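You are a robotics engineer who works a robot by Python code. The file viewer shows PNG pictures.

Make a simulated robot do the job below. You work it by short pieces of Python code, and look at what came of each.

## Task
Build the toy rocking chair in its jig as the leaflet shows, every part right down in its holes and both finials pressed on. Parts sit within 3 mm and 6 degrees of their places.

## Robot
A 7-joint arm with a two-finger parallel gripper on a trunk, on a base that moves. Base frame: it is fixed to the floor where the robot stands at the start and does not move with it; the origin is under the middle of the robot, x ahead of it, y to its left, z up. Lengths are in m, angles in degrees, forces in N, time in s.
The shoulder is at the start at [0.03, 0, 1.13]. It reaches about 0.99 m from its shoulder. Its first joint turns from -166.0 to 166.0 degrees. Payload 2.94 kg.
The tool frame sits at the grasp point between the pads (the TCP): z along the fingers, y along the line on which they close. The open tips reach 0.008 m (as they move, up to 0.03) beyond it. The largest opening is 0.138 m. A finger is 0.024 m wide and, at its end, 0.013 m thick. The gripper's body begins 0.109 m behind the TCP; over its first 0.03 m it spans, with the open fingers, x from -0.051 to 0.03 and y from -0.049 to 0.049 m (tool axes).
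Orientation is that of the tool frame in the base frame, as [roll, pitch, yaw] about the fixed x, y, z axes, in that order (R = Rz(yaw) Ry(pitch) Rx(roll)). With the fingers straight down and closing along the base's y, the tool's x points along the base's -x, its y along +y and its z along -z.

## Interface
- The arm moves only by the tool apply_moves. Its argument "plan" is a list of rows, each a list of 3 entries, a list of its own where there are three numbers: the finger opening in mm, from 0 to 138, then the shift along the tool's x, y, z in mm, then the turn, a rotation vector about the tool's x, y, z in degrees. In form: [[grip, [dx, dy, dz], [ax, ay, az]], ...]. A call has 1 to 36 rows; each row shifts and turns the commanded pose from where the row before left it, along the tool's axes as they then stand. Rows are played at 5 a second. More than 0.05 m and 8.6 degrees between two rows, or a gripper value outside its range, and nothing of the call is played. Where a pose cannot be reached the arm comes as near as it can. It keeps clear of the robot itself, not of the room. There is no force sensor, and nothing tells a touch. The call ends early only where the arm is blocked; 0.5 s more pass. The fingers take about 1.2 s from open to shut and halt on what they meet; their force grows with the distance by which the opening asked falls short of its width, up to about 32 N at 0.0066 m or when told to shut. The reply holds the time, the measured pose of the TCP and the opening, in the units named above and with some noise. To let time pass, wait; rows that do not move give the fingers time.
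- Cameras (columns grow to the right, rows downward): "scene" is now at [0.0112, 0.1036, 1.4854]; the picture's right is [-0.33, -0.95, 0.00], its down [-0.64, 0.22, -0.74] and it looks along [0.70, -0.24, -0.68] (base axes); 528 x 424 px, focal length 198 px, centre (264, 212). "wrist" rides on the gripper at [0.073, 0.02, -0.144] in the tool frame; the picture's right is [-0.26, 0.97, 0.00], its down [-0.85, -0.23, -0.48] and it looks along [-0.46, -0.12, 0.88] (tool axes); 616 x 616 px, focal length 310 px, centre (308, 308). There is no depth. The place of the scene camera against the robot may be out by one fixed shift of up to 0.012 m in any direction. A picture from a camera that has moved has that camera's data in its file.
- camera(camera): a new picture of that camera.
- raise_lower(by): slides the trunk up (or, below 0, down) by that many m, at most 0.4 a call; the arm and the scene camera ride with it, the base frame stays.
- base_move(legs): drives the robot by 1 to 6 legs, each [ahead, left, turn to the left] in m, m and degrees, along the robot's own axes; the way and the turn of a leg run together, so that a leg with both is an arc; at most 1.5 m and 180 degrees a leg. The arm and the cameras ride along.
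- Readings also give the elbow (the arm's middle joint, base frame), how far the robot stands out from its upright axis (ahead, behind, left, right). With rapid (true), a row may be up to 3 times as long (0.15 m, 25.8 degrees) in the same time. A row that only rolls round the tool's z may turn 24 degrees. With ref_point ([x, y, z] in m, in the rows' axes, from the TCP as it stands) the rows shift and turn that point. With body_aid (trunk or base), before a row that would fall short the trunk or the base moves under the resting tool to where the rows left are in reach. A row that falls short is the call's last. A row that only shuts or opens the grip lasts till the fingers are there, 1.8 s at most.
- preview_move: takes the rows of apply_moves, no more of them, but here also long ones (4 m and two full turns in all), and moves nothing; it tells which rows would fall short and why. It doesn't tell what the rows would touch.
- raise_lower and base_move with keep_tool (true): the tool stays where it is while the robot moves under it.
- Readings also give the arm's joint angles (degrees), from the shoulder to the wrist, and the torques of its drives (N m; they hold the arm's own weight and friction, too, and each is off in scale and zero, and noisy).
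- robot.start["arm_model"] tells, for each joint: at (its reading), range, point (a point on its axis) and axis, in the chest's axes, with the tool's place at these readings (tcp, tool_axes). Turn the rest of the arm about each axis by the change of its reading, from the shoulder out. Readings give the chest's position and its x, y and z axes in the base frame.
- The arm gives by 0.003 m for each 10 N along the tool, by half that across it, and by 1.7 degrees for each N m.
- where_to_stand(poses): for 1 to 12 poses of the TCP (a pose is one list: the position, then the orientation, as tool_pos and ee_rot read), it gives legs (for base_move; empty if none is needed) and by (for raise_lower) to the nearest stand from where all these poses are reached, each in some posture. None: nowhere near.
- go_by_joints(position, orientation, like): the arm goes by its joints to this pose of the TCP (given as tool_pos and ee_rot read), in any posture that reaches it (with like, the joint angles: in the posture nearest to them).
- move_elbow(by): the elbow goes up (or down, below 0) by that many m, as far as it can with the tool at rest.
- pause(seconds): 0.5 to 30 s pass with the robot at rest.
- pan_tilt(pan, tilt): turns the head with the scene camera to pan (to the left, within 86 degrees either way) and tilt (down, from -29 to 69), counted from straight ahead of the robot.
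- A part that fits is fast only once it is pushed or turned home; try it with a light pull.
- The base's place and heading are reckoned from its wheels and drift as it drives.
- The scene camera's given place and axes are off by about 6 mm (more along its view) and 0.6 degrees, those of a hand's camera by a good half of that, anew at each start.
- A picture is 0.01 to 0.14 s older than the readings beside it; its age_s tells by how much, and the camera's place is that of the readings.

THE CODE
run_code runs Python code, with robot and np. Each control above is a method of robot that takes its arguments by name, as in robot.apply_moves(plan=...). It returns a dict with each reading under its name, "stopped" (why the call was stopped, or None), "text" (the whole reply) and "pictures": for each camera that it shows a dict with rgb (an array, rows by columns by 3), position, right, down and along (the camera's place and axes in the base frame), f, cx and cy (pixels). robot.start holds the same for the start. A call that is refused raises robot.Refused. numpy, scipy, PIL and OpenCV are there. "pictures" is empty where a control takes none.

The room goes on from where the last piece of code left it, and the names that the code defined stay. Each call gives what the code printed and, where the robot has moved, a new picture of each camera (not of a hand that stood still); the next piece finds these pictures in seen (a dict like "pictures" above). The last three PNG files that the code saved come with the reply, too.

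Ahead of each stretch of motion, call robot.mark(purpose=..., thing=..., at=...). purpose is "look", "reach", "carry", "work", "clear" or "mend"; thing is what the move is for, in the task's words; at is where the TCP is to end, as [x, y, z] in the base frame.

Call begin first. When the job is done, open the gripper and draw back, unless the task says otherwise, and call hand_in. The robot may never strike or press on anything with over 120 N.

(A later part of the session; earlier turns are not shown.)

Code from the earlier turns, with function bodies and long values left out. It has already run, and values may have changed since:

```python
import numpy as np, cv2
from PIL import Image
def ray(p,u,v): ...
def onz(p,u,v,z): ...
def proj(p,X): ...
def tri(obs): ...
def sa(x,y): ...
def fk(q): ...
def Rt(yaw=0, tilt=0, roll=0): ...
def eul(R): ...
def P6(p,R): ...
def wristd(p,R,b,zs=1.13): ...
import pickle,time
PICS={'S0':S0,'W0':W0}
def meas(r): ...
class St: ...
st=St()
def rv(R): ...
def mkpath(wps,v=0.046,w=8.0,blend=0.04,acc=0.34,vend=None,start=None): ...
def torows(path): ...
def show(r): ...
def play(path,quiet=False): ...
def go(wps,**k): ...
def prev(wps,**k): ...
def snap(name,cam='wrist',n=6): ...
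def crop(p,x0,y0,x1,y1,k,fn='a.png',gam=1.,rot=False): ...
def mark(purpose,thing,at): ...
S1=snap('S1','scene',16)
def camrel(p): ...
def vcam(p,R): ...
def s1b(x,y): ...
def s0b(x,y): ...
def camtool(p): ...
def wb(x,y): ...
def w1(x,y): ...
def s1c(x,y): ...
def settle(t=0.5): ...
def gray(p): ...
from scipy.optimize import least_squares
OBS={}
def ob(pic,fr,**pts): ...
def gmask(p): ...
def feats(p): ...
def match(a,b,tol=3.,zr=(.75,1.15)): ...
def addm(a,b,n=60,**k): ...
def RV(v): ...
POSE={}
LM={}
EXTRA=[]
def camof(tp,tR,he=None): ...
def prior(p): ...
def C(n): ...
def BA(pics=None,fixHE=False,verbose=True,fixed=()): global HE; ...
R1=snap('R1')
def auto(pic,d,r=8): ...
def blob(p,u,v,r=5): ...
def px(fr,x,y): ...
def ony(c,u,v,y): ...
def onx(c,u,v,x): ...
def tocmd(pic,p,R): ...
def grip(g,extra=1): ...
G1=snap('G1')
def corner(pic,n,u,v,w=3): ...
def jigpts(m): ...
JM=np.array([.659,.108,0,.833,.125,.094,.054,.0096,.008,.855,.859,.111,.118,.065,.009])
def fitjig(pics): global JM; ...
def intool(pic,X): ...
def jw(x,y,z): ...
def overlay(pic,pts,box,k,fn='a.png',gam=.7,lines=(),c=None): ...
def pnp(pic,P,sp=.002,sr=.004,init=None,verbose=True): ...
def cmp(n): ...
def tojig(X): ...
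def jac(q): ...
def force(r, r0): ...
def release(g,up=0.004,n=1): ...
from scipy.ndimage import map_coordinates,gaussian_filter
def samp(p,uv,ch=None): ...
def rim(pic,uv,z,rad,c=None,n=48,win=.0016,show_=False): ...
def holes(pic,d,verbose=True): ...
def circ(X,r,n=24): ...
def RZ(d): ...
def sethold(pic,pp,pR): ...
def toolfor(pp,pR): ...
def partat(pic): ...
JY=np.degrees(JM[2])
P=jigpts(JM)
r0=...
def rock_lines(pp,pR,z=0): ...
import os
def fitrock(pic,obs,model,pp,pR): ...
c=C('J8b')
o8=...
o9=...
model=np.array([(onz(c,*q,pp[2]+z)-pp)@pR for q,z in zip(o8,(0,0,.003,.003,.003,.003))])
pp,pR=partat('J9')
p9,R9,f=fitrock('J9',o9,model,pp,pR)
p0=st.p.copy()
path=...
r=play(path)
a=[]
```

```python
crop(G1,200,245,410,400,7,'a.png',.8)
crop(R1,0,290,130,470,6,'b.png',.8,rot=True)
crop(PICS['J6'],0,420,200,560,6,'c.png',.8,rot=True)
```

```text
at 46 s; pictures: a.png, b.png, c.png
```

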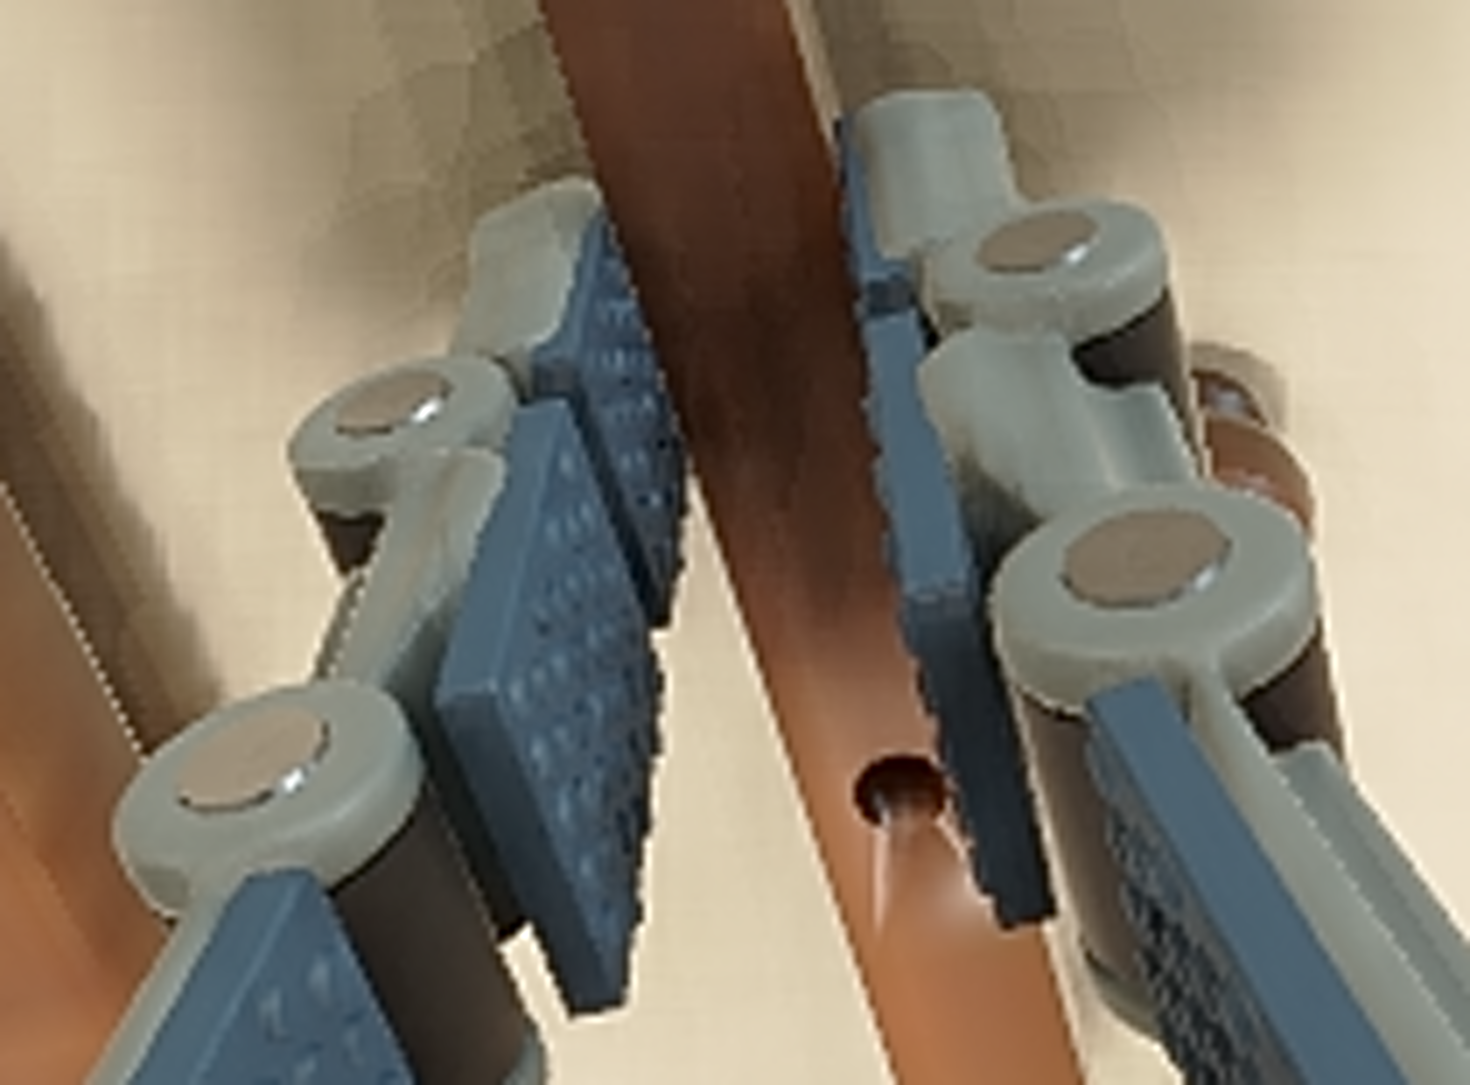

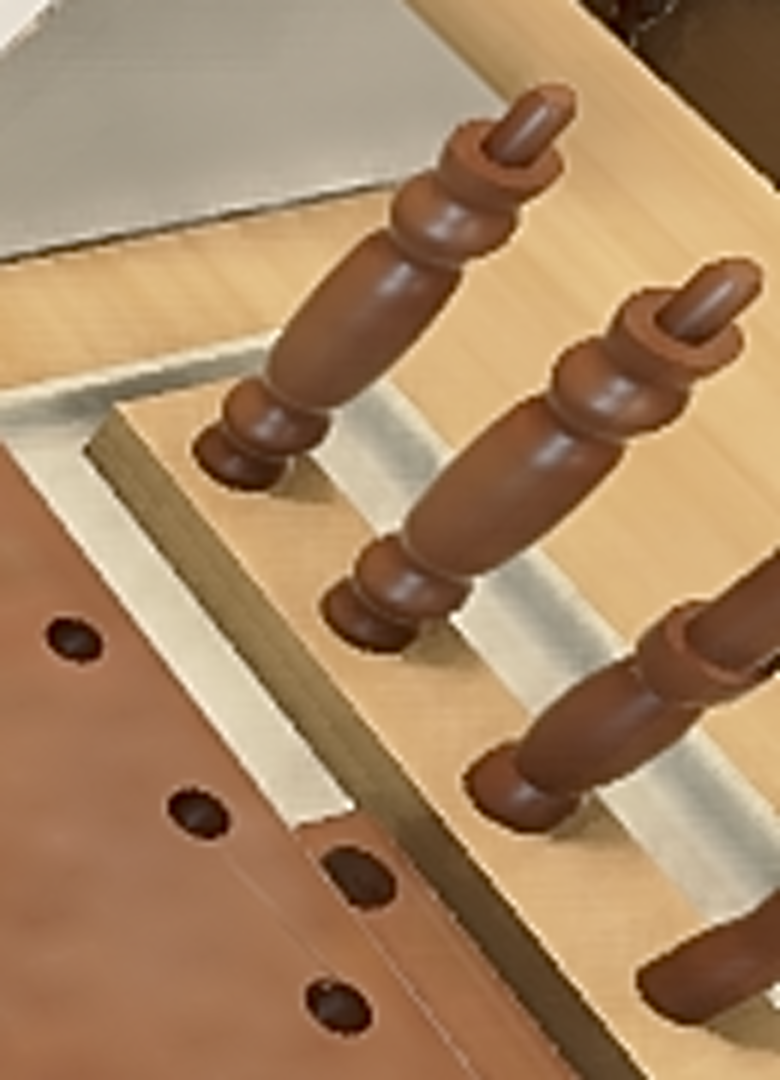

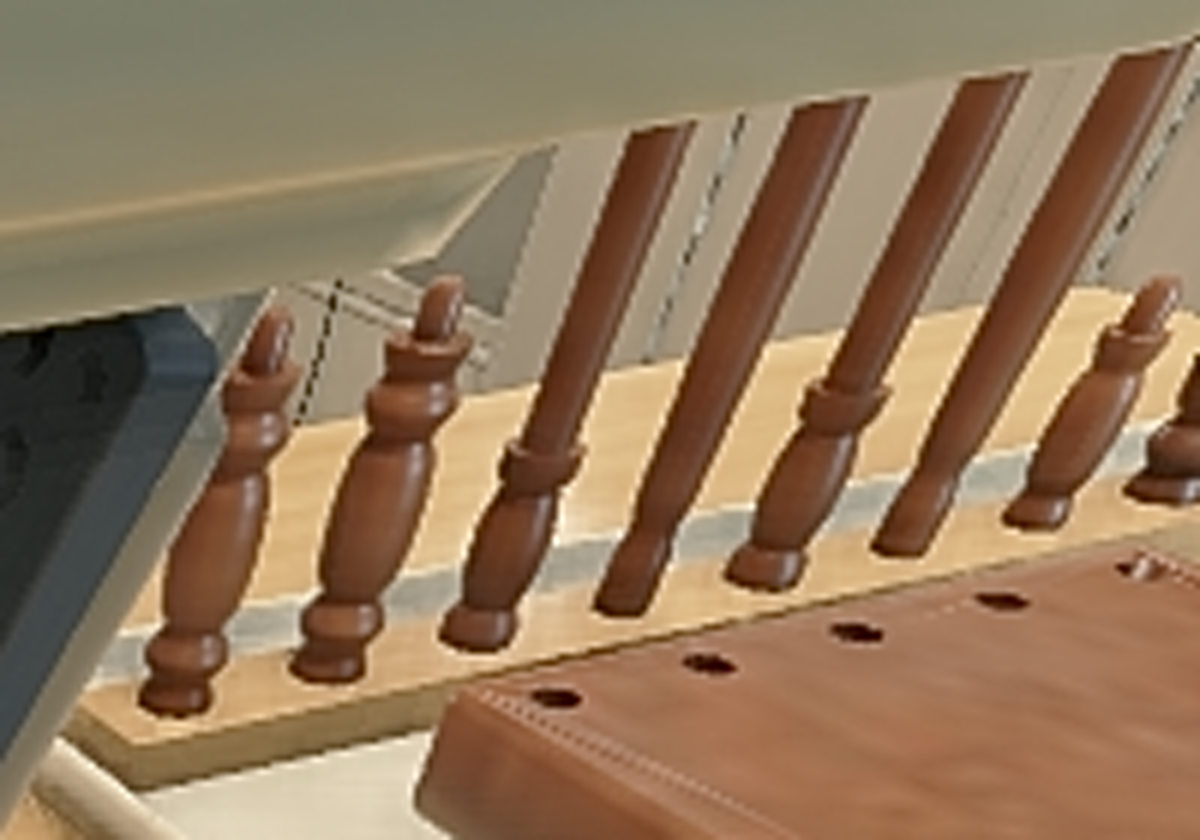

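```python
def obr(pic,box,k,**pts):
    for n,(x,y) in pts.items(): OBS[(pic,n)]=(box[2]-x/k,box[3]-y/k)
obr('R1',(0,290,130,470),6,t0=(548,108),b0=(238,458),t1=(733,283),b1=(368,615),b2=(520,790))
obr('J6',(0,420,200,560),6,t0=(274,324),b0=(175,702),t1=(444,294),b1=(327,668),b2=(476,638),b3=(620,607),b4=(763,578),b5=(897,548),b6=(1035,520),t6=(1162,291))
obr('R2',(290,255,616,420),5,t6=(560,400),b6=(682,578),t7=(719,240),b7=(881,541),t9=(1180,158),t10=(1416,240),b5=(480,617),b4=(268,662),b3=(55,700))
obr('W1',(260,260,560,500),5,b0=(197,500),b1=(307,480),b2=(414,459),b3=(519,437),b4=(626,416),b5=(728,398),b6=(828,377),t6=(799,272),b7=(930,358),t7=(891,189),b8=(1025,338),b9=(1122,320),t9=(1106,152),t10=(1215,195))
def trin(n): return tri([(C(p),*uv) for (p,k),uv in OBS.items() if k==n])
for n in 't0 b0 t1 b1 b2 b3 b4 b5 b6 t6 b7 t7 t9 t10'.split(): X,e=trin(n);print(n,X,np.abs(e).max())
print(onz(C('W1'),*OBS[('W1','b8')],.822),onz(C('W1'),*OBS[('W1','b9')],.822))
tc=camof(np.zeros(3),np.eye(3))
for nm,q in dict(kL=(392,402),kR=(1038,240),kLout=(290,450),kRout=(1165,235),k2L=(253,757),k2R=(1145,556),k2Lout=(113,815),k2Rout=(1310,545),tipRout=(990,95),tipRin=(838,125),padR=(865,275),padLtop=(535,355),tipL=(605,210)).items(): print(nm,onx(tc,*px((200,245,7),*q),.0125 if nm[0]=='k' else .011)*1e3)
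# tall ones from the head camera
S1c=dict(S1)
for i,q in ((2,(211,103)),(3,(279,140)),(4,(339,88)),(5,(403,113)),(8,(571,75)),(0,(95,255)),(7,(510,166))):
    o,d=ray(*s1c(*q));print(i,o+d*(.905-o[0])/d[0])
```

```text
t0 [ 0.8948 -0.1971  0.893 ] 0.1
b0 [ 0.8954 -0.1971  0.8206] 0.8
t1 [ 0.896  -0.2349  0.8926] 0.1
b1 [ 0.8956 -0.2348  0.8207] 0.7
b2 [ 0.8962 -0.2727  0.8209] 0.4
b3 [ 0.8969 -0.3104  0.821 ] 0.5
b4 [ 0.8968 -0.3488  0.8209] 0.5
b5 [ 0.8981 -0.3866  0.8204] 0.1
b6 [ 0.898  -0.4247  0.8208] 0.3
t6 [ 0.8982 -0.4252  0.8672] 0.2
b7 [ 0.8967 -0.4636  0.8221] 0.3
t7 [ 0.8986 -0.463   0.8923] 0.1
t9 [ 0.9005 -0.5391  0.8914] 0.6
t10 [ 0.895  -0.5768  0.8709] 0.0
[ 0.8985 -0.5009  0.822 ] [ 0.8984 -0.5394  0.822 ]
kL [ 12.5    -23.4136  -8.6323]
kR [12.5    22.2338 -8.2934]
kLout [ 12.5    -30.1873 -12.3335]
kRout [ 12.5     30.1371 -12.3682]
k2L [ 12.5    -24.5193 -49.0899]
k2R [ 12.5     23.2493 -49.1742]
k2Lout [ 12.5    -31.808  -51.5756]
k2Rout [ 12.5     31.0066 -51.4805]
tipRout [11.     21.6163 25.3144]
tipRin [11.      9.0242 27.4267]
padR [11.     10.1585 -3.609 ]
padLtop [ 11.     -14.0334  -3.2879]
tipL [ 11.     -10.6328  21.6905]
2 [ 0.905  -0.2757  0.9779]
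3 [ 0.905  -0.3158  0.9429]
4 [ 0.905  -0.3531  0.9709]
5 [ 0.905  -0.3943  0.9441]
8 [ 0.905  -0.5057  0.9468]
0 [ 0.905  -0.1995  0.8873]
7 [ 0.905  -0.47    0.8864]
at 46 s; pictures: none, as the robot has not moved
```

```python
def rack(i,z=.8205): return np.array([.8953+.00042*i,-.1969-.03803*i,z])
ZG=.017
def dowel_grasp(i,zg,tilt=35,yaw=-.6):
    R=Rt(yaw,tilt);return rack(i,zg)-R[:,2]*ZG,R
TG,RG=dowel_grasp(0,.860);print(TG)
mark('clear','rocker',st.p+[0,0,.08])
play(release(34,.006,2),quiet=True)
mark('reach','leg',TG)
wp=[(st.p+[0,0,.085],None,34),(TG-RG[:,2]*.10+[0,.01,0],RG,25),(TG-RG[:,2]*.04,RG,25)]
prev(wp,blend=.05)
r=go(wp,blend=.05);show(settle())
D0=snap('D0')
```

```text
[ 0.8855 -0.1968  0.8739]
12 rows
every row is in reach
t 49.0 pos [ 0.8631 -0.1959  0.9067] err mm [0.5 0.7 0. ] rot err [0.08 0.1  0.26] gap 0.0247 stop None q [4.8, 41.7, 5.6, 98.7, -29.7, 5.3, 27.0] tq [-0.45, -18.38, 0.65, -6.02, -0.01, -1.11, 0.11]
t 49.5 pos [ 0.863  -0.1958  0.9068] err mm [0.4 0.8 0.1] rot err [ 0.08 -0.   -0.04] gap 0.0247 stop None q [4.6, 41.7, 5.4, 98.8, -29.7, 5.2, 27.1] tq [-0.27, -18.57, 0.59, -5.88, -0.04, -1.04, 0.08]
at 49 s; pictures: scene, wrist
```

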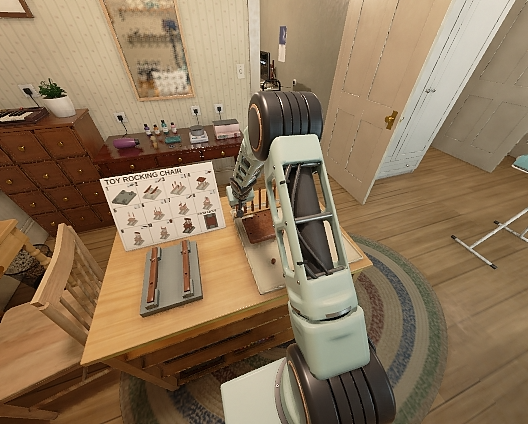

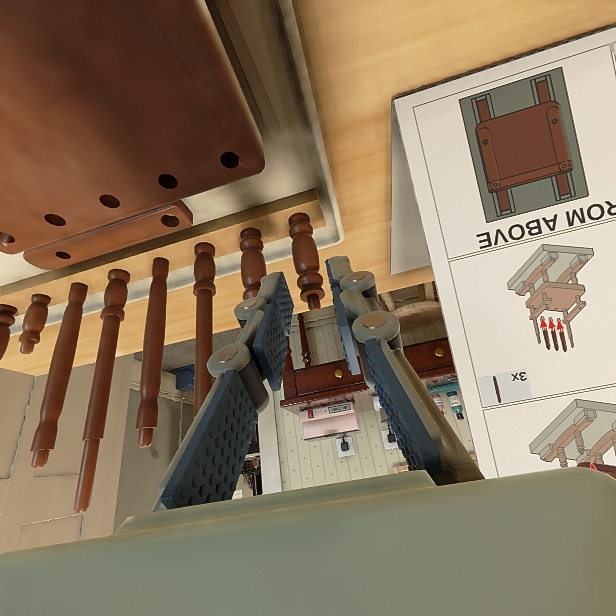

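```python
def autoholes(pic,names,rad=.0041,P=None,verbose=True,c=None):
    P=P or LM;c=c or C(pic);d={}
    for n in names:
        u,v=proj(c,P[n]);r_={'arm1big':.0057,'arm2big':.0057,'crestA':.0045,'crestB':.0045}.get(n,rad)
        q,rr,e=rim(pic,(u,v),P[n][2],r_,c=c,win=.003)
        q,rr,e=rim(pic,q,P[n][2],r_,c=c)
        if e<.16 and abs(rr-r_)<.0005: OBS[(pic,n)]=tuple(q)
        else: print('REJ',end=' ');OBS.pop((pic,n),None)
        if verbose: print(n,np.round(q-(u,v),1),'r',round(rr*1e3,2),'e',round(e,2),end=' | ')
    print()
autoholes('D0',['seatB1','seatB2','seatB3','seatB4','arm2sm'])
holes('D0',dict(arm2big=(170,221,.819,.0057)))
pnp('D0',LM,sp=.001,sr=.002);cmp('D0')
ax=lambda i,h:[rack(i),rack(i,.8205+h)]
overlay('D0',[rack(i) for i in range(7)],(20,190,350,520),4,'a.png',.7,lines=[ax(0,.075),ax(1,.075),ax(2,.16),ax(3,.13),ax(4,.16),ax(5,.13),ax(6,.05)])
```

```text
seatB1 [-2.6 -2.6] r 4.2 e 0.06 | seatB2 [-3.3 -1.7] r 4.19 e 0.05 | seatB3 [-3.3 -1.4] r 4.17 e 0.07 | seatB4 [-4.1 -1.4] r 4.14 e 0.06 | arm2sm [-2.7 -0.8] r 4.13 e 0.12 | 
arm2big [170.3 221.1] r 5.71 e 0.08 | 
D0 pose [ 0.8649 -0.1955  0.9068] -cmd [2.3  1.02 0.07] [ 0.17 -0.05 -0.05] sd [0.3 0.2 0.4 1.6 1.9 1.3] rms 0.2 []
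D0 est ([2.3, 1.0, 0.1], [0.17, -0.05, -0.05]) tool ([0.4, 0.8, 0.1], [0.08, -0.0, -0.04]) cam ([1.0, 0.3, 0.5], [0.22, -0.04, -0.02]) fk ([-0.5, 2.3, -0.8], [0.04, -0.07, 0.11])
at 49 s; pictures: a.png
```

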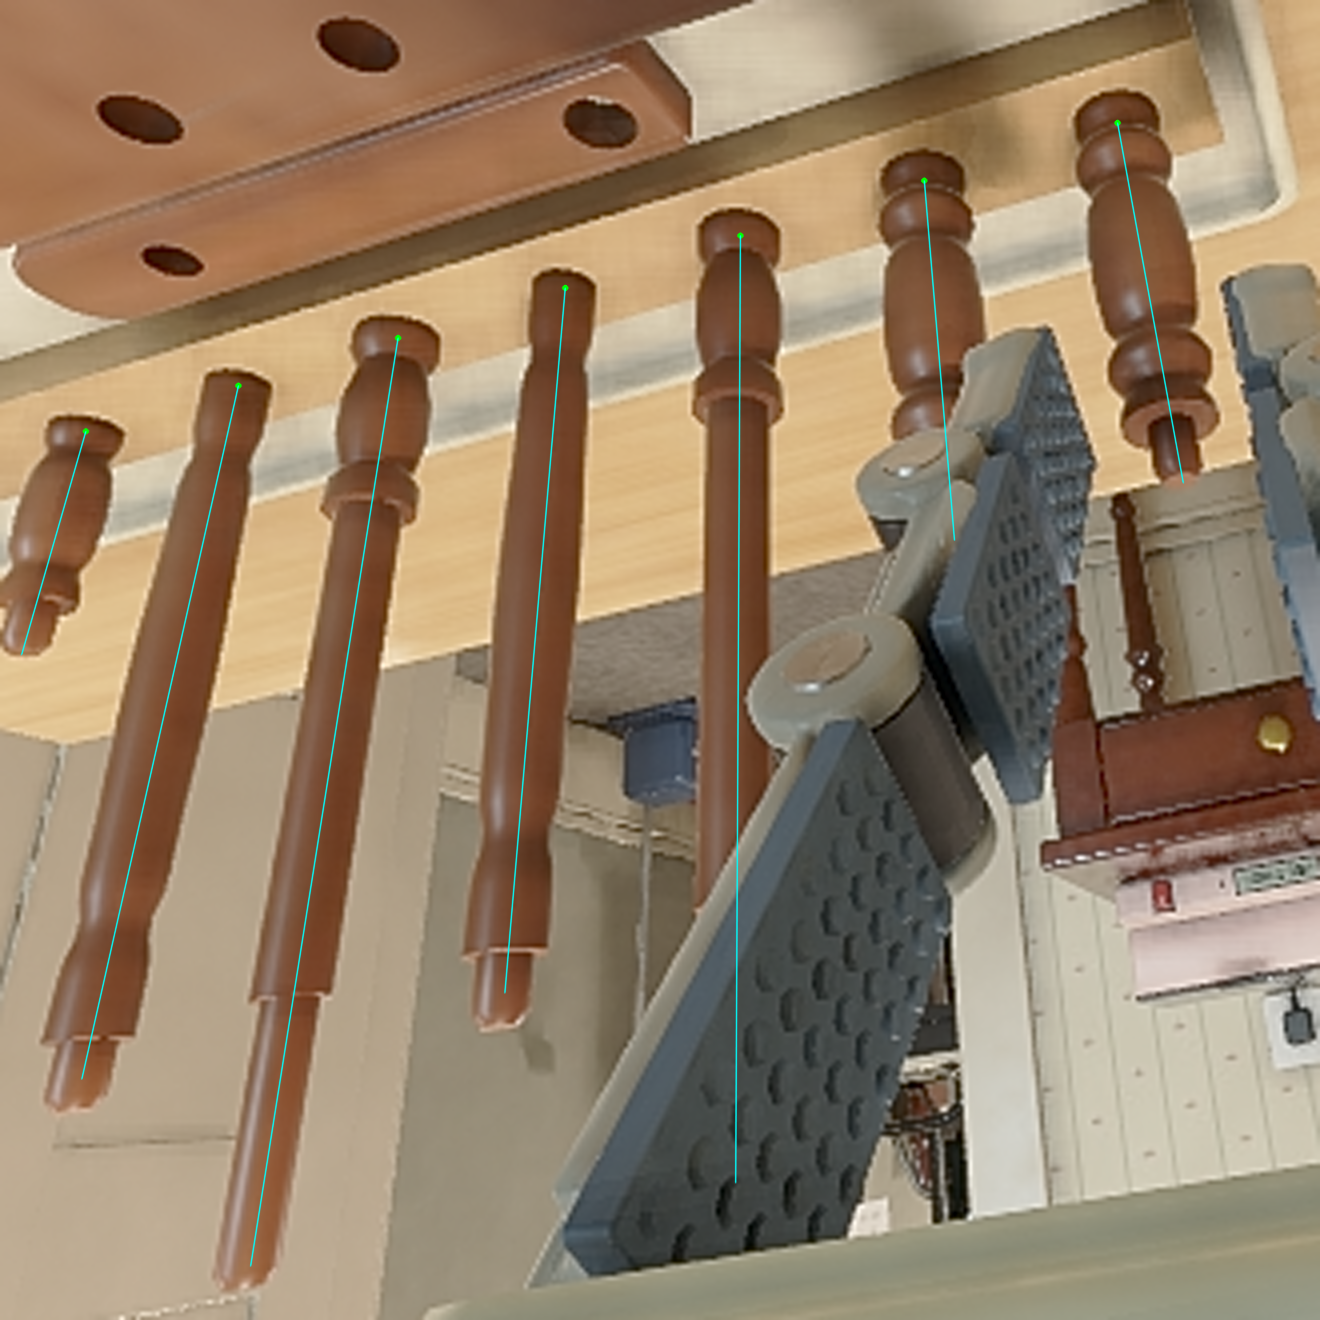

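```python
for k in [k for k in OBS if k[1][0] in 'bt' and k[1][1:].isdigit()]: OBS.pop(k)
for k in [k for k in OBS if k[0] in('J7','J8','J8b','J9','Ja') and k[1] not in('hFL','hBL','seatFL')]: OBS.pop(k)
OBS.pop(('G1','h_a'),None)
def seatcon(L,he,ps):
    B=np.array([L['seatB%d'%i] for i in range(1,6)]);F_=np.array([L['seatFL'],L['seatFR']])
    z=np.r_[B[:,2],F_[:,2]];u=(B[4]-B[0])/np.linalg.norm(B[4]-B[0])
    return np.r_[(z-z.mean()),(B[:-2]-2*B[1:-1]+B[2:])[:,:2].ravel(),np.linalg.norm(B[4]-B[0])-.128,(F_[0]-B[0])@u,(F_[1]-B[4])@u,np.linalg.norm(F_[0]-B[0])-np.linalg.norm(F_[1]-B[4])]/.00008
def lev(a,b,d=None):
    return lambda L,he,ps: np.r_[(L[a][2]-L[b][2])/.00015,[] if d is None else (np.linalg.norm(L[a]-L[b])-d)/.0001]
EXTRA[:]=[seatcon,lev('r1h1','r1h2',.09),lev('r2h1','r2h2',.09),lev('r1h1','r2h1'),lev('crestA','crestB',.128),lev('arm1sm','arm1big'),lev('arm2sm','arm2big'),lev('arm1sm','arm2sm')]
t0=time.time();BA(pics=['W0','W1','L1','J1','J2','J3','J4','J6','R1','G1','R2','G2','D0']);print(time.time()-t0)
for n in LM:
    if n[:4] in('seat','arm1','arm2','cres'): print(n,LM[n])
def axisoff(pic,X,h0,h1,rmax=.011,c=None,up=np.array([0,0,1.]),nh=40):
    p=PICS[pic];c=c or C(pic);v=X-c['position'];n=np.cross(up,v);n/=np.linalg.norm(n)
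    hs=np.linspace(h0,h1,nh);ss=np.linspace(-rmax,rmax,161)
    uv=proj(c,X+hs[:,None,None]*up+ss[None,:,None]*n);I=samp(p,uv)
    b=np.log(I[...,1]+20);g=gaussian_filter(b,(0,2),order=(0,1),mode='nearest')
    l=np.argmin(g[:,:62],1);r_=np.argmax(g[:,99:],1)+99;ok=(np.minimum(-g[np.arange(nh),l],g[np.arange(nh),r_])>.015)&(uv.min((1,2))>1)&(uv.max((1,2))<615)
    m=(ss[l]+ss[r_])/2
    return hs[ok],m[ok],((ss[r_]-ss[l])/2)[ok],n
rows=[]
for pic,ids in (('D0',range(7)),('R2',(3,4,5,6,7,10)),('G2',(5,6,7,10)),('R1',(0,1,2)),('J6',range(1,7)),('W1',range(2,10))):
    for i in ids:
        h,m,r_,n=axisoff(pic,rack(i),.004,.035)
        if len(m)>15 and np.median(np.abs(m-np.median(m)))<.0003: rows.append((i,n[0],n[1],np.median(m),1/np.linalg.norm(C(pic)['position']-rack(i))));print(pic,i,round(np.median(m)*1e3,2),end='; ')
rows=np.array(rows);A=np.c_[rows[:,1],rows[:,2],rows[:,1]*rows[:,0],rows[:,2]*rows[:,0]]
sol=np.linalg.lstsq(A*rows[:,4:5],rows[:,3]*rows[:,4],rcond=None)[0];print('\n',sol*1e3,np.round((A@sol-rows[:,3])*1e3,1))
RK=np.array([.8953,-.1969,.00042,-.03803])+sol
def rack(i,z=.8205): return np.array([RK[0]+RK[2]*i,RK[1]+RK[3]*i,z])
print(RK);cmp('D0')
```

```text
HE mm [-1.16  0.75  4.05] deg [ 0.21 -0.61  0.18] sd [0.4 0.4 0.9 1.2 1.  0.9]
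W0 [ 2.2 -7.  -0.3  0.   0.3 -4.8] n 16 rms 0.17 []
W1 [-0.3 -0.2 -0.1 -0.4  1.6 -0.3] n 14 rms 0.14 []
L1 [-0.1  0.7  0.2  0.6 -0.7 -0.2] n 6 rms 0.07 []
J1 [ 0.4 -0.1  0.6 -0.7  0.3  1.1] n 31 rms 0.2 []
J2 [-0.4  0.6 -0.4 -0.1 -1.8 -0.1] n 14 rms 0.27 []
J3 [-0.8 -1.   0.1  0.2  0.4  0.1] n 15 rms 0.26 [('wFL0', [0.2, 0.8])]
J4 [ 0.8 -0.2 -0.5 -0.4 -1.4 -1.4] n 13 rms 0.31 [('wFL0', [-1.1, -0.0])]
J6 [ 0.2 -0.1  0.5 -0.   1.6 -0.2] n 10 rms 0.35 [('lfL', [1.2, -0.2])]
R1 [ 0.1 -0.4  0.2  0.3 -0.2  0.7] n 10 rms 0.2 []
G1 [-0.2  0.3 -0.   0.   0.4 -0.6] n 4 rms 0.04 []
R2 [-0.3  0.2 -0.4 -0.8  0.9  0.3] n 6 rms 0.05 []
G2 [ 0.1 -0.2 -0.   0.  -0.  -0.4] n 3 rms 0.02 []
D0 [ 0.3  0.4 -0.2  0.5 -0.1  0.2] n 6 rms 0.04 []
{('L1', 'J1'): (100, 0.11), ('W0', 'W1'): (40, 0.12)}
3.3267345428466797
seatFR [ 0.7265 -0.3412  0.8507]
seatB5 [ 0.8134 -0.3402  0.8507]
seatB4 [ 0.813  -0.3082  0.8507]
seatB3 [ 0.8127 -0.2762  0.8507]
seatB2 [ 0.8123 -0.2442  0.8507]
seatB1 [ 0.812  -0.2122  0.8506]
crestA [ 0.5946 -0.4531  0.8345]
crestB [ 0.7223 -0.4445  0.8345]
arm1big [ 0.8074 -0.4259  0.8175]
arm1sm [ 0.7792 -0.5083  0.8175]
arm2sm [ 0.8635 -0.3669  0.8175]
seatFL [ 0.725  -0.2132  0.8507]
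arm2big [ 0.8625 -0.2798  0.8175]
D0 0 -0.24; D0 1 -0.41; D0 2 -0.41; D0 3 -0.41; D0 4 -0.34; D0 5 -0.34; D0 6 -0.28; R2 4 0.14; R2 5 -0.0; R2 6 -0.03; R2 7 -0.07; R2 10 -0.21; G2 5 -0.1; G2 6 -0.14; G2 7 -0.14; G2 10 -0.28; R1 0 0.34; R1 1 0.24; R1 2 0.14; J6 1 -0.55; J6 2 -0.48; J6 3 -0.41; J6 4 -0.34; J6 5 -0.34; J6 6 -0.24; W1 2 -0.17; W1 3 -0.14; W1 4 -0.28; W1 5 -0.14; W1 7 -0.34; W1 8 -0.41; 
 [-0.7866 -0.1251  0.103  -0.0134] [ 0.   0.1 -0.  -0.  -0.   0.   0.  -0.   0.  -0.1 -0.1 -0.   0.1  0.  -0.   0.  -0.1 -0.1 -0.1 -0.  -0.  -0.1 -0.1  0.  -0.   0.2  0.1  0.2 -0.   0.1  0.2]
[ 0.8945 -0.197   0.0005 -0.038 ]
D0 est ([1.0, 0.9, 0.1], [0.18, -0.02, -0.02]) tool ([0.4, 0.8, 0.1], [0.08, -0.0, -0.04]) cam ([1.0, 0.3, 0.5], [0.22, -0.04, -0.02]) fk ([-0.5, 2.3, -0.8], [0.04, -0.07, 0.11])
at 49 s; pictures: none, as the robot has not moved
```

```python
fitjig(['J1','J2','J3','J4','J6','L1']);JY=np.degrees(JM[2])
ZR=JM[3]+.030
for n in('hFL','hBL'): print(tojig(onz(C('J6'),*OBS[('J6',n)],ZR))*1e3)
def rack(i,z=.819): return np.array([RK[0]+RK[2]*i,RK[1]+RK[3]*i,z])
TG,RG=dowel_grasp(0,.859,yaw=0.)
T,RT=tocmd('D0',TG,RG)
path=mkpath([(T,RT,24)],v=.02);path+=[(T,RT,6)]*2
r=play(path)
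G3=snap('G3')
autoholes('G3',['seatB1','seatB2','seatB3','arm2sm','arm2big']);pnp('G3',LM,sp=.001,sr=.002)
overlay('G3',[rack(i) for i in range(7)],(220,170,400,400),5,'a.png',.7,lines=[ax(0,.075),ax(1,.075)])
```

```text
{'cx': 0.6599, 'cy': 0.1084, 'yaw': -0.0099, 'zp': 0.8296, 'Lh': 0.1244, 'Wh': 0.0943, 'sp': 0.0549, 'hw': 0.0099, 't': 0.0073, 'zw': 0.8514, 'zb': 0.8553, 'a': 0.1108, 'b': 0.1181, 'e': 0.0652, 'bw': 0.0091} rms 0.2875993084129473
J1 [ 0.  -0.  -0.1 -0.1  1.  -1.7]
J2 [-0.1 -0.   0.  -1.1  0.3  0.3]
J3 [-0.  -0.1  0.1 -0.6  1.4 -0. ]
J4 [-0.1 -0.2  0.2  0.1 -0.1  0.3]
J6 [ 0.1  0.1 -0.4 -0.7  0.6 -0.1]
L1 [ 0.2  0.2  0.   0.4 -0.7  0.3]
[-45.5105  54.3587 859.5777]
[ 43.8987  54.3475 859.5777]
t 51.5 pos [ 0.884  -0.1972  0.8714] err mm [ 0.3  0.8 -1.4] rot err [ 0.18 -0.02 -0.02] gap 0.0169 stop None q [4.5, 47.9, 5.0, 93.5, -29.8, 4.2, 26.4] tq [0.12, -19.4, 0.61, -6.21, -0.02, -1.03, 0.09]
seatB1 [-0.8 -1.8] r 4.21 e 0.04 | seatB2 [-0.8 -1.5] r 4.21 e 0.04 | seatB3 [-0.8 -1.3] r 4.18 e 0.04 | arm2sm [-0.5 -0.5] r 4.26 e 0.11 | arm2big [-0.5 -0.7] r 5.78 e 0.07 | 
G3 pose [ 0.8847 -0.1975  0.8721] -cmd [ 0.97  0.42 -0.73] [ 0.31 -0.   -0.14] sd [0.2 0.2 0.3 1.4 1.7 1. ] rms 0.05 []
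at 52 s; pictures: scene, wrist, a.png
```

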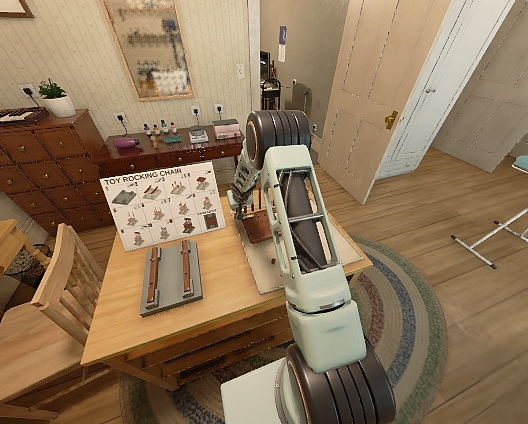

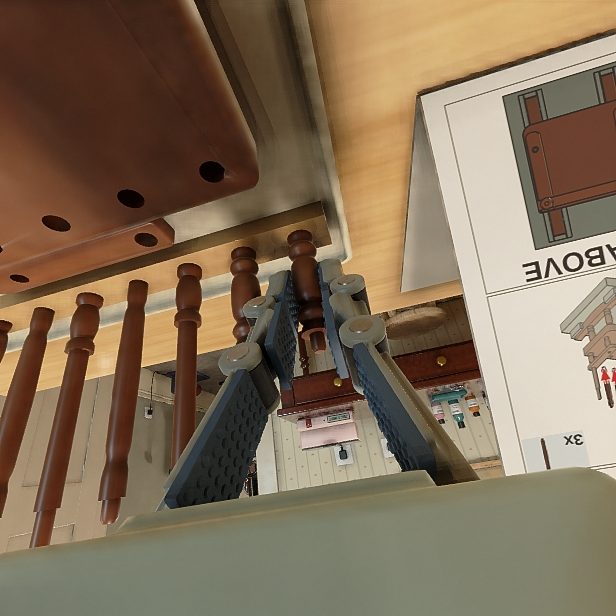

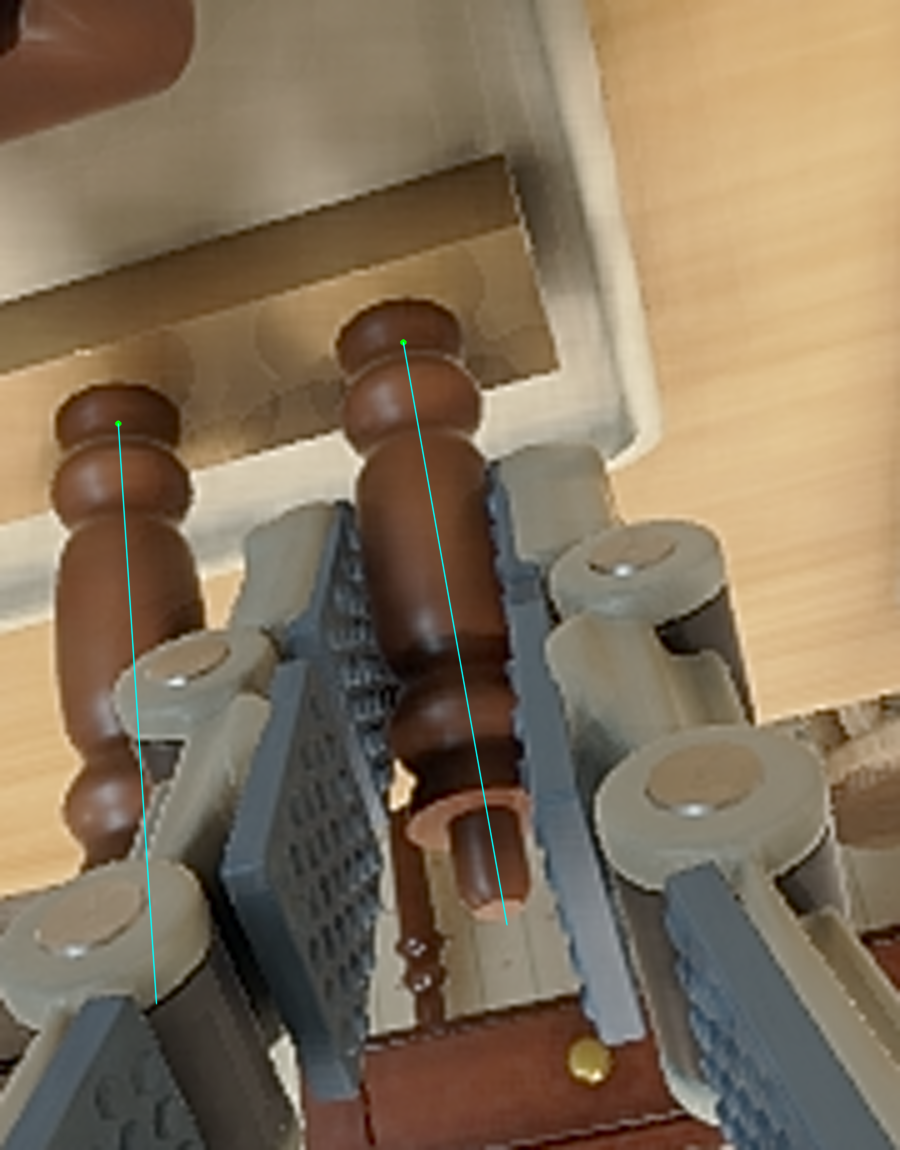

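```python
ZR=.8588
for n in('hFL','hBL'): LM[n]=onz(C('J6'),*OBS[('J6',n)],ZR);print(tojig(LM[n])*1e3)
LM['hFR']=jw(-.0445,-.0555,ZR);LM['hBR']=jw(.0455,-.0555,ZR)
def holddowel(pic,i):
    a,A=POSE[pic];b=A.T@(rack(i)-a);u=A.T@np.array([0,0,1.]);print('raw',b*1e3,u)
    b[1]=-.0003;u[1]=0;u/=np.linalg.norm(u);y=np.array([0,1.,0]);st.hold=(b,np.c_[np.cross(y,u),y,u])
holddowel('G3',0)
T,RT=toolfor(LM['hBL']+[0,0,.019],RZ(0));print(T,eul(RT))
def carry_from_rack(T,RT,lift=.03,zc=None):
    p=st.p;zc=zc or max(p[2]+.085,T[2]+.035)
    return [(p+[0,0,lift+.012],None,None,.018),((.80,p[1]+min(.03,max(0,-.19-p[1])*.3+.01),zc),RT,None),((T[0]+.0,T[1]-.02,zc),RT,None),(T,RT,None,.02)],[.012,.06,.03]
wp,bl=carry_from_rack(T,RT)
prev(wp,blend=bl)
mark('carry','leg',T-[0,0,.019])
r=go(wp,blend=bl);show(settle())
K0=snap('K0')
```

```text
[-45.1675  54.8172 858.8   ]
[ 44.7016  54.806  858.8   ]
raw [22.384   0.4096 49.1285] [-0.5732  0.0024 -0.8194]
[0.6953 0.163  0.9309] [180.      34.9754 180.    ]
15 rows
every row is in reach
t 55.0 pos [0.6949 0.1631 0.9299] err mm [-0.4  0.1 -1. ] rot err [ 0.   -0.12  0.3 ] gap 0.0169 stop None q [-68.2, 39.8, -29.5, 104.3, -25.0, 16.6, 70.6] tq [0.42, -16.18, -3.64, -5.26, -0.26, -0.54, 0.05]
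t 55.5 pos [0.6949 0.1631 0.9299] err mm [-0.4  0.1 -1. ] rot err [-0.    0.08  0.3 ] gap 0.0169 stop None q [-68.1, 39.7, -29.4, 104.3, -25.0, 16.6, 70.5] tq [0.1, -16.57, -3.94, -5.91, -0.29, -0.4, 0.08]
at 55 s; pictures: scene, wrist
```

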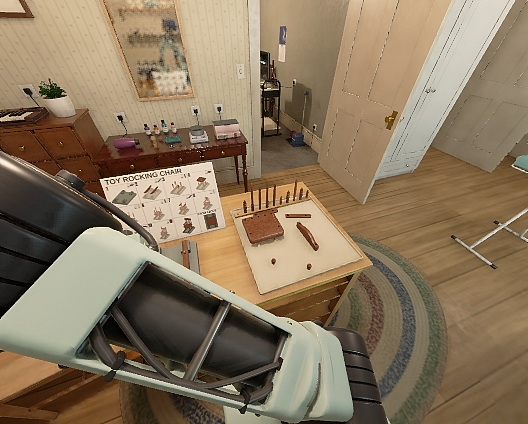

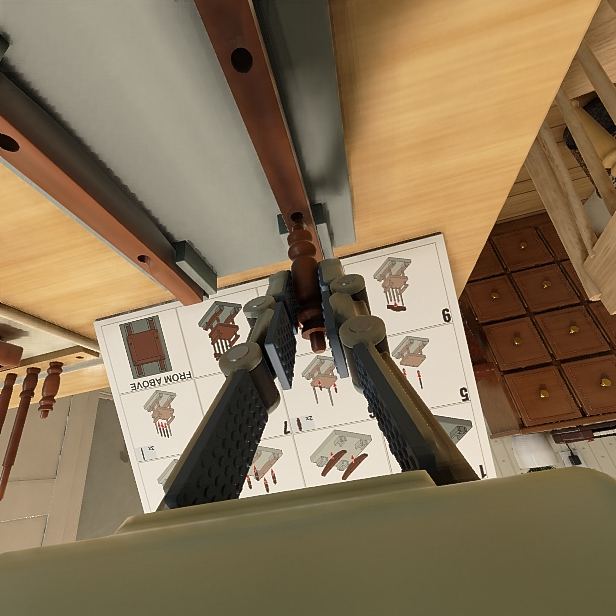

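```python
autoholes('K0',['hFL','hBL','hFR','hBR'])
print(corner('K0','lfL',442,232),corner('K0','lfR',94,321))
cmp_=lambda n:None
P4={n:LM[n] for n in('hFL','hBL')};pnp('K0',P4,sp=.0007,sr=.002)
c=C('K0')
for n in('hFL','hBL','hFR','hBR'):
    if ('K0',n) in OBS: print(n,tojig(onz(c,*OBS[('K0',n)],ZR))*1e3)
pp,pR=partat('K0');print('leg base',tojig(pp)*1e3,rv(pR))
def dl(pp,pR,h,r): return [pp+pR@x for x in circ([0,0,h],r)]
overlay('K0',[],(265,195,335,275),14,'a.png',.6)
overlay('K0',[],(265,195,335,275),14,'b.png',.6,lines=[dl(pp,pR,0,.007),dl(pp,pR,-.011,.0035),dl(pp,pR,-.012,.0025),circ(LM['hBL'],.0042)])
a=[]
for n in('G3','K0'):
    crop(PICS[n],275,215,345,360,7,'c.png',.6);a.append(np.array(Image.open('c.png')))
Image.fromarray(np.hstack(a)).save('c.png')
```

```text
hFL [ 0.8 -1.7] r 4.18 e 0.04 | hBL [ 0.7 -1.2] r 4.02 e 0.1 | hFR [ 1. -2.] r 4.13 e 0.05 | hBR [ 0.6 -1.5] r 3.98 e 0.07 | 
[442.2084 233.0662] [ 94.4998 321.0764]
K0 pose [0.6947 0.1622 0.9304] -cmd [-0.6  -0.78 -0.49] [ 0.08 -0.03  0.23] sd [0.2 0.2 0.4 2.  2.  1.6] rms 0.07 []
hFL [-45.1624  54.8054 858.8   ]
hBL [ 44.6216  54.8762 858.8   ]
hFR [-44.644  -55.2092 858.8   ]
hBR [ 45.0556 -55.0973 858.8   ]
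leg base [ 44.1387  54.135  877.3171] [ 0.0846 -0.0307  0.2321]
at 55 s; pictures: a.png, b.png, c.png
```

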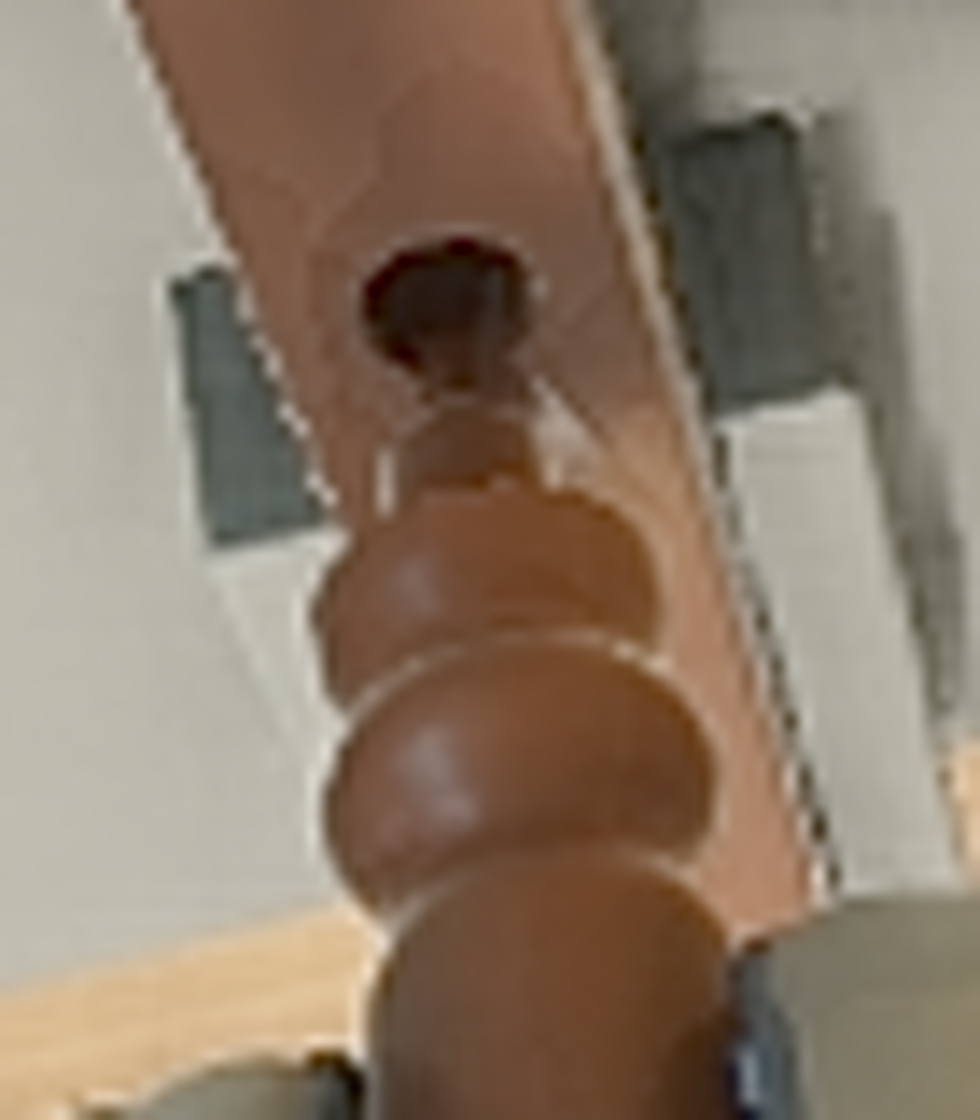

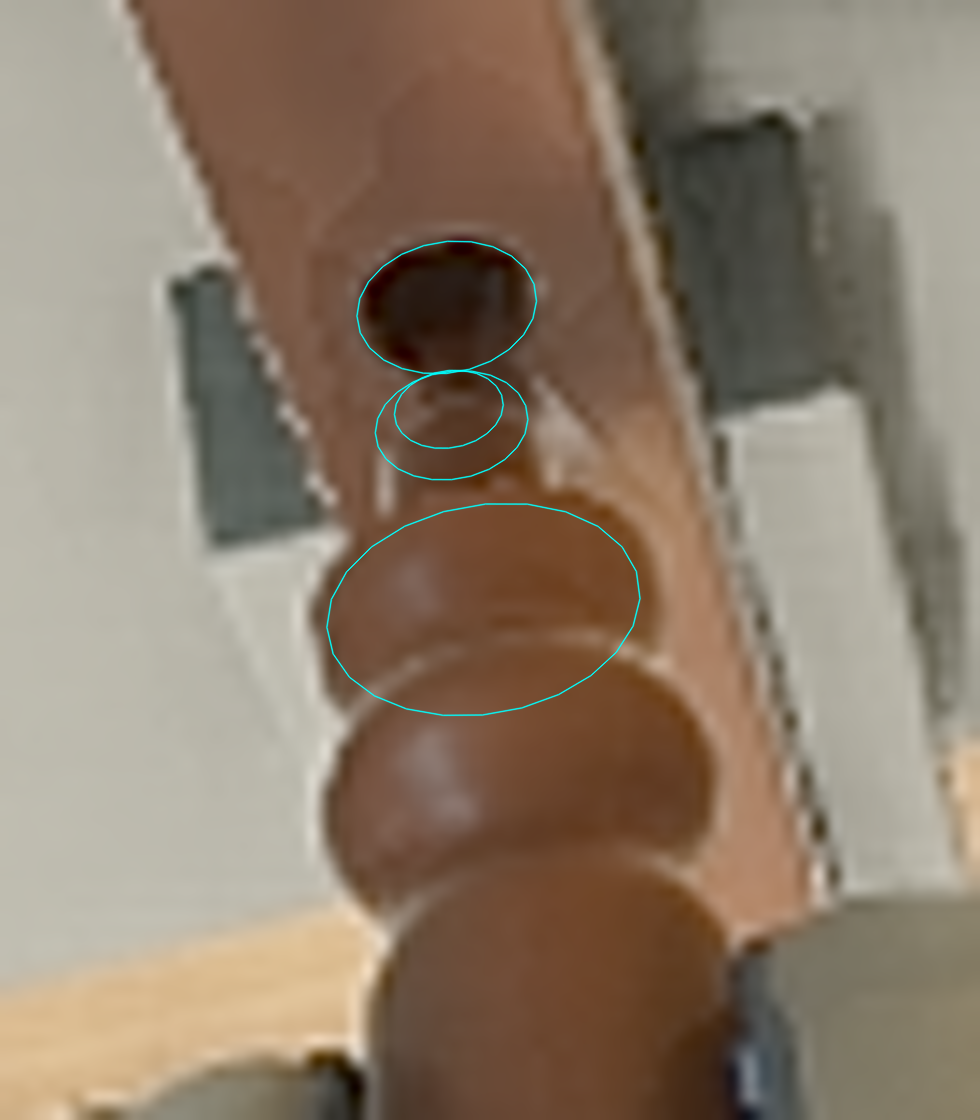

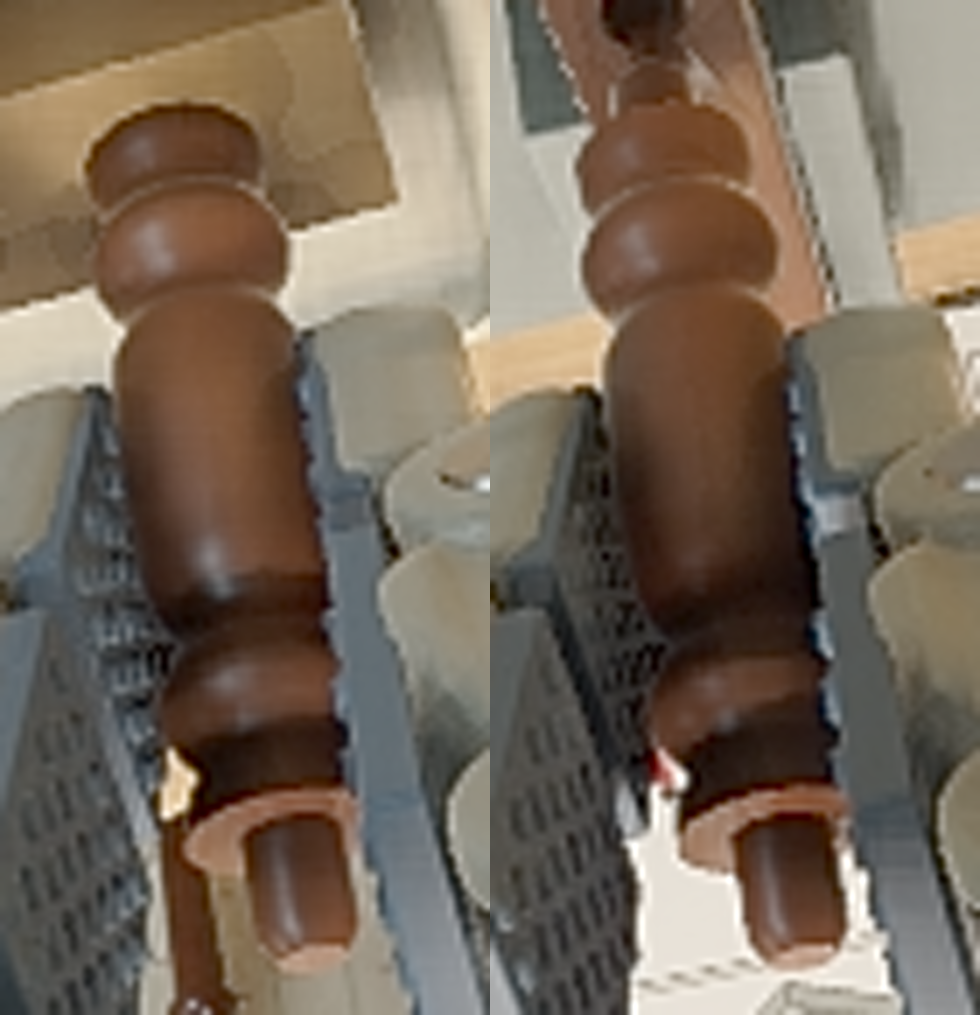

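```python
for n in('hFL','hBL','hFR','hBR'): LM[n]=onz(C('K0'),*OBS[('K0',n)],ZR)
st.hold[0][1]=0.
def insert(pic,target,enter,press=.005,fmax=4.5,dR=None,v=.008,pre=.004):
    """move the held part's origin to target: line up, go to 'enter' above home, check the force, then seat"""
    pp,pR=partat(pic);d=np.array(target)-pp;r0=st.last;print('offset',np.round(d*1e3,2))
    Rn=st.R if dR is None else dR@st.R
    p0=st.p+[d[0],d[1],0]+(st.R@st.hold[0]-Rn@st.hold[0]);zh=d[2]
    r=play(mkpath([(p0+[0,0,-pre],Rn,None),(p0+[0,0,zh+enter],Rn,None)],v=v,blend=.0015),quiet=True);f=force(r,r0);print('in',f,r['tool_pos'])
    st.r0=r0;st.home=p0+[0,0,zh]
    if f[2]>fmax: show(r);return False
    r=go([(p0+[0,0,zh-press],Rn,None)],v=v);print('seated',force(r,r0),'short of home mm',round((r['tool_pos'][2]-r0['tool_pos'][2]-zh)*1e3,1));return True
ok=insert('K0',LM['hBL'],.004)
K1=snap('K1');autoholes('K1',['hFL','hFR','hBR']);pnp('K1',LM,sp=.001,sr=.002)
pp,pR=partat('K1');print((pp-LM['hBL'])*1e3)
a=[]
for n in('K0','K1'):
    crop(PICS[n],265,195,345,360,6,'c.png',.6);a.append(np.array(Image.open('c.png')))
Image.fromarray(np.hstack(a)).save('c.png')
```

```text
offset [  0.49   0.44 -18.52]
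in [0.2 0.2 0.4] [0.697, 0.1639, 0.9148]
t 57.5 pos [0.696  0.1649 0.9107] err mm [0.2 1.4 3.3] rot err [ 0.08 -0.42  0.26] gap 0.0169 stop None q [-68.9, 42.7, -30.4, 104.1, -24.7, 14.2, 71.9] tq [-0.51, -11.39, -1.15, -3.16, 0.26, -0.35, 0.09]
seated [-0.7 -1.6 10.9] short of home mm -0.7
hFL [ 3.7 -3.6] r 4.19 e 0.04 | code35:12: RuntimeWarning: divide by zero encountered in divide
  k=np.argmax(g[:,2:-2],1)+2;w=np.maximum(g[np.arange(n),k],0);w=np.minimum(w/np.median(w),1);E_=X+D*rr[k][:,None]
code35:12: RuntimeWarning: invalid value encountered in divide
  k=np.argmax(g[:,2:-2],1)+2;w=np.maximum(g[np.arange(n),k],0);w=np.minimum(w/np.median(w),1);E_=X+D*rr[k][:,None]
Traceback (most recent call last):
  File "code56", line 14, in <module>
    K1=snap('K1');autoholes('K1',['hFL','hFR','hBR']);pnp('K1',LM,sp=.001,sr=.002)
                  ~~~~~~~~~^^^^^^^^^^^^^^^^^^^^^^^^^^
  File "code51", line 6, in autoholes
    q,rr,e=rim(pic,(u,v),P[n][2],r_,c=c,win=.003)
           ~~~^^^^^^^^^^^^^^^^^^^^^^^^^^^^^^^^^^^
  File "code35", line 13, in rim
    so=least_squares(lambda x:np.r_[w*(np.hypot(E_[:,0]-x[0],E_[:,1]-x[1])-x[2])/.00012,(x[2]-rad)/.0002],[X[0],X[1],rad],loss='cauchy',x_scale=1e-3)
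ValueError: Residuals are not finite in the initial point.
at 58 s; pictures: scene, wrist
```

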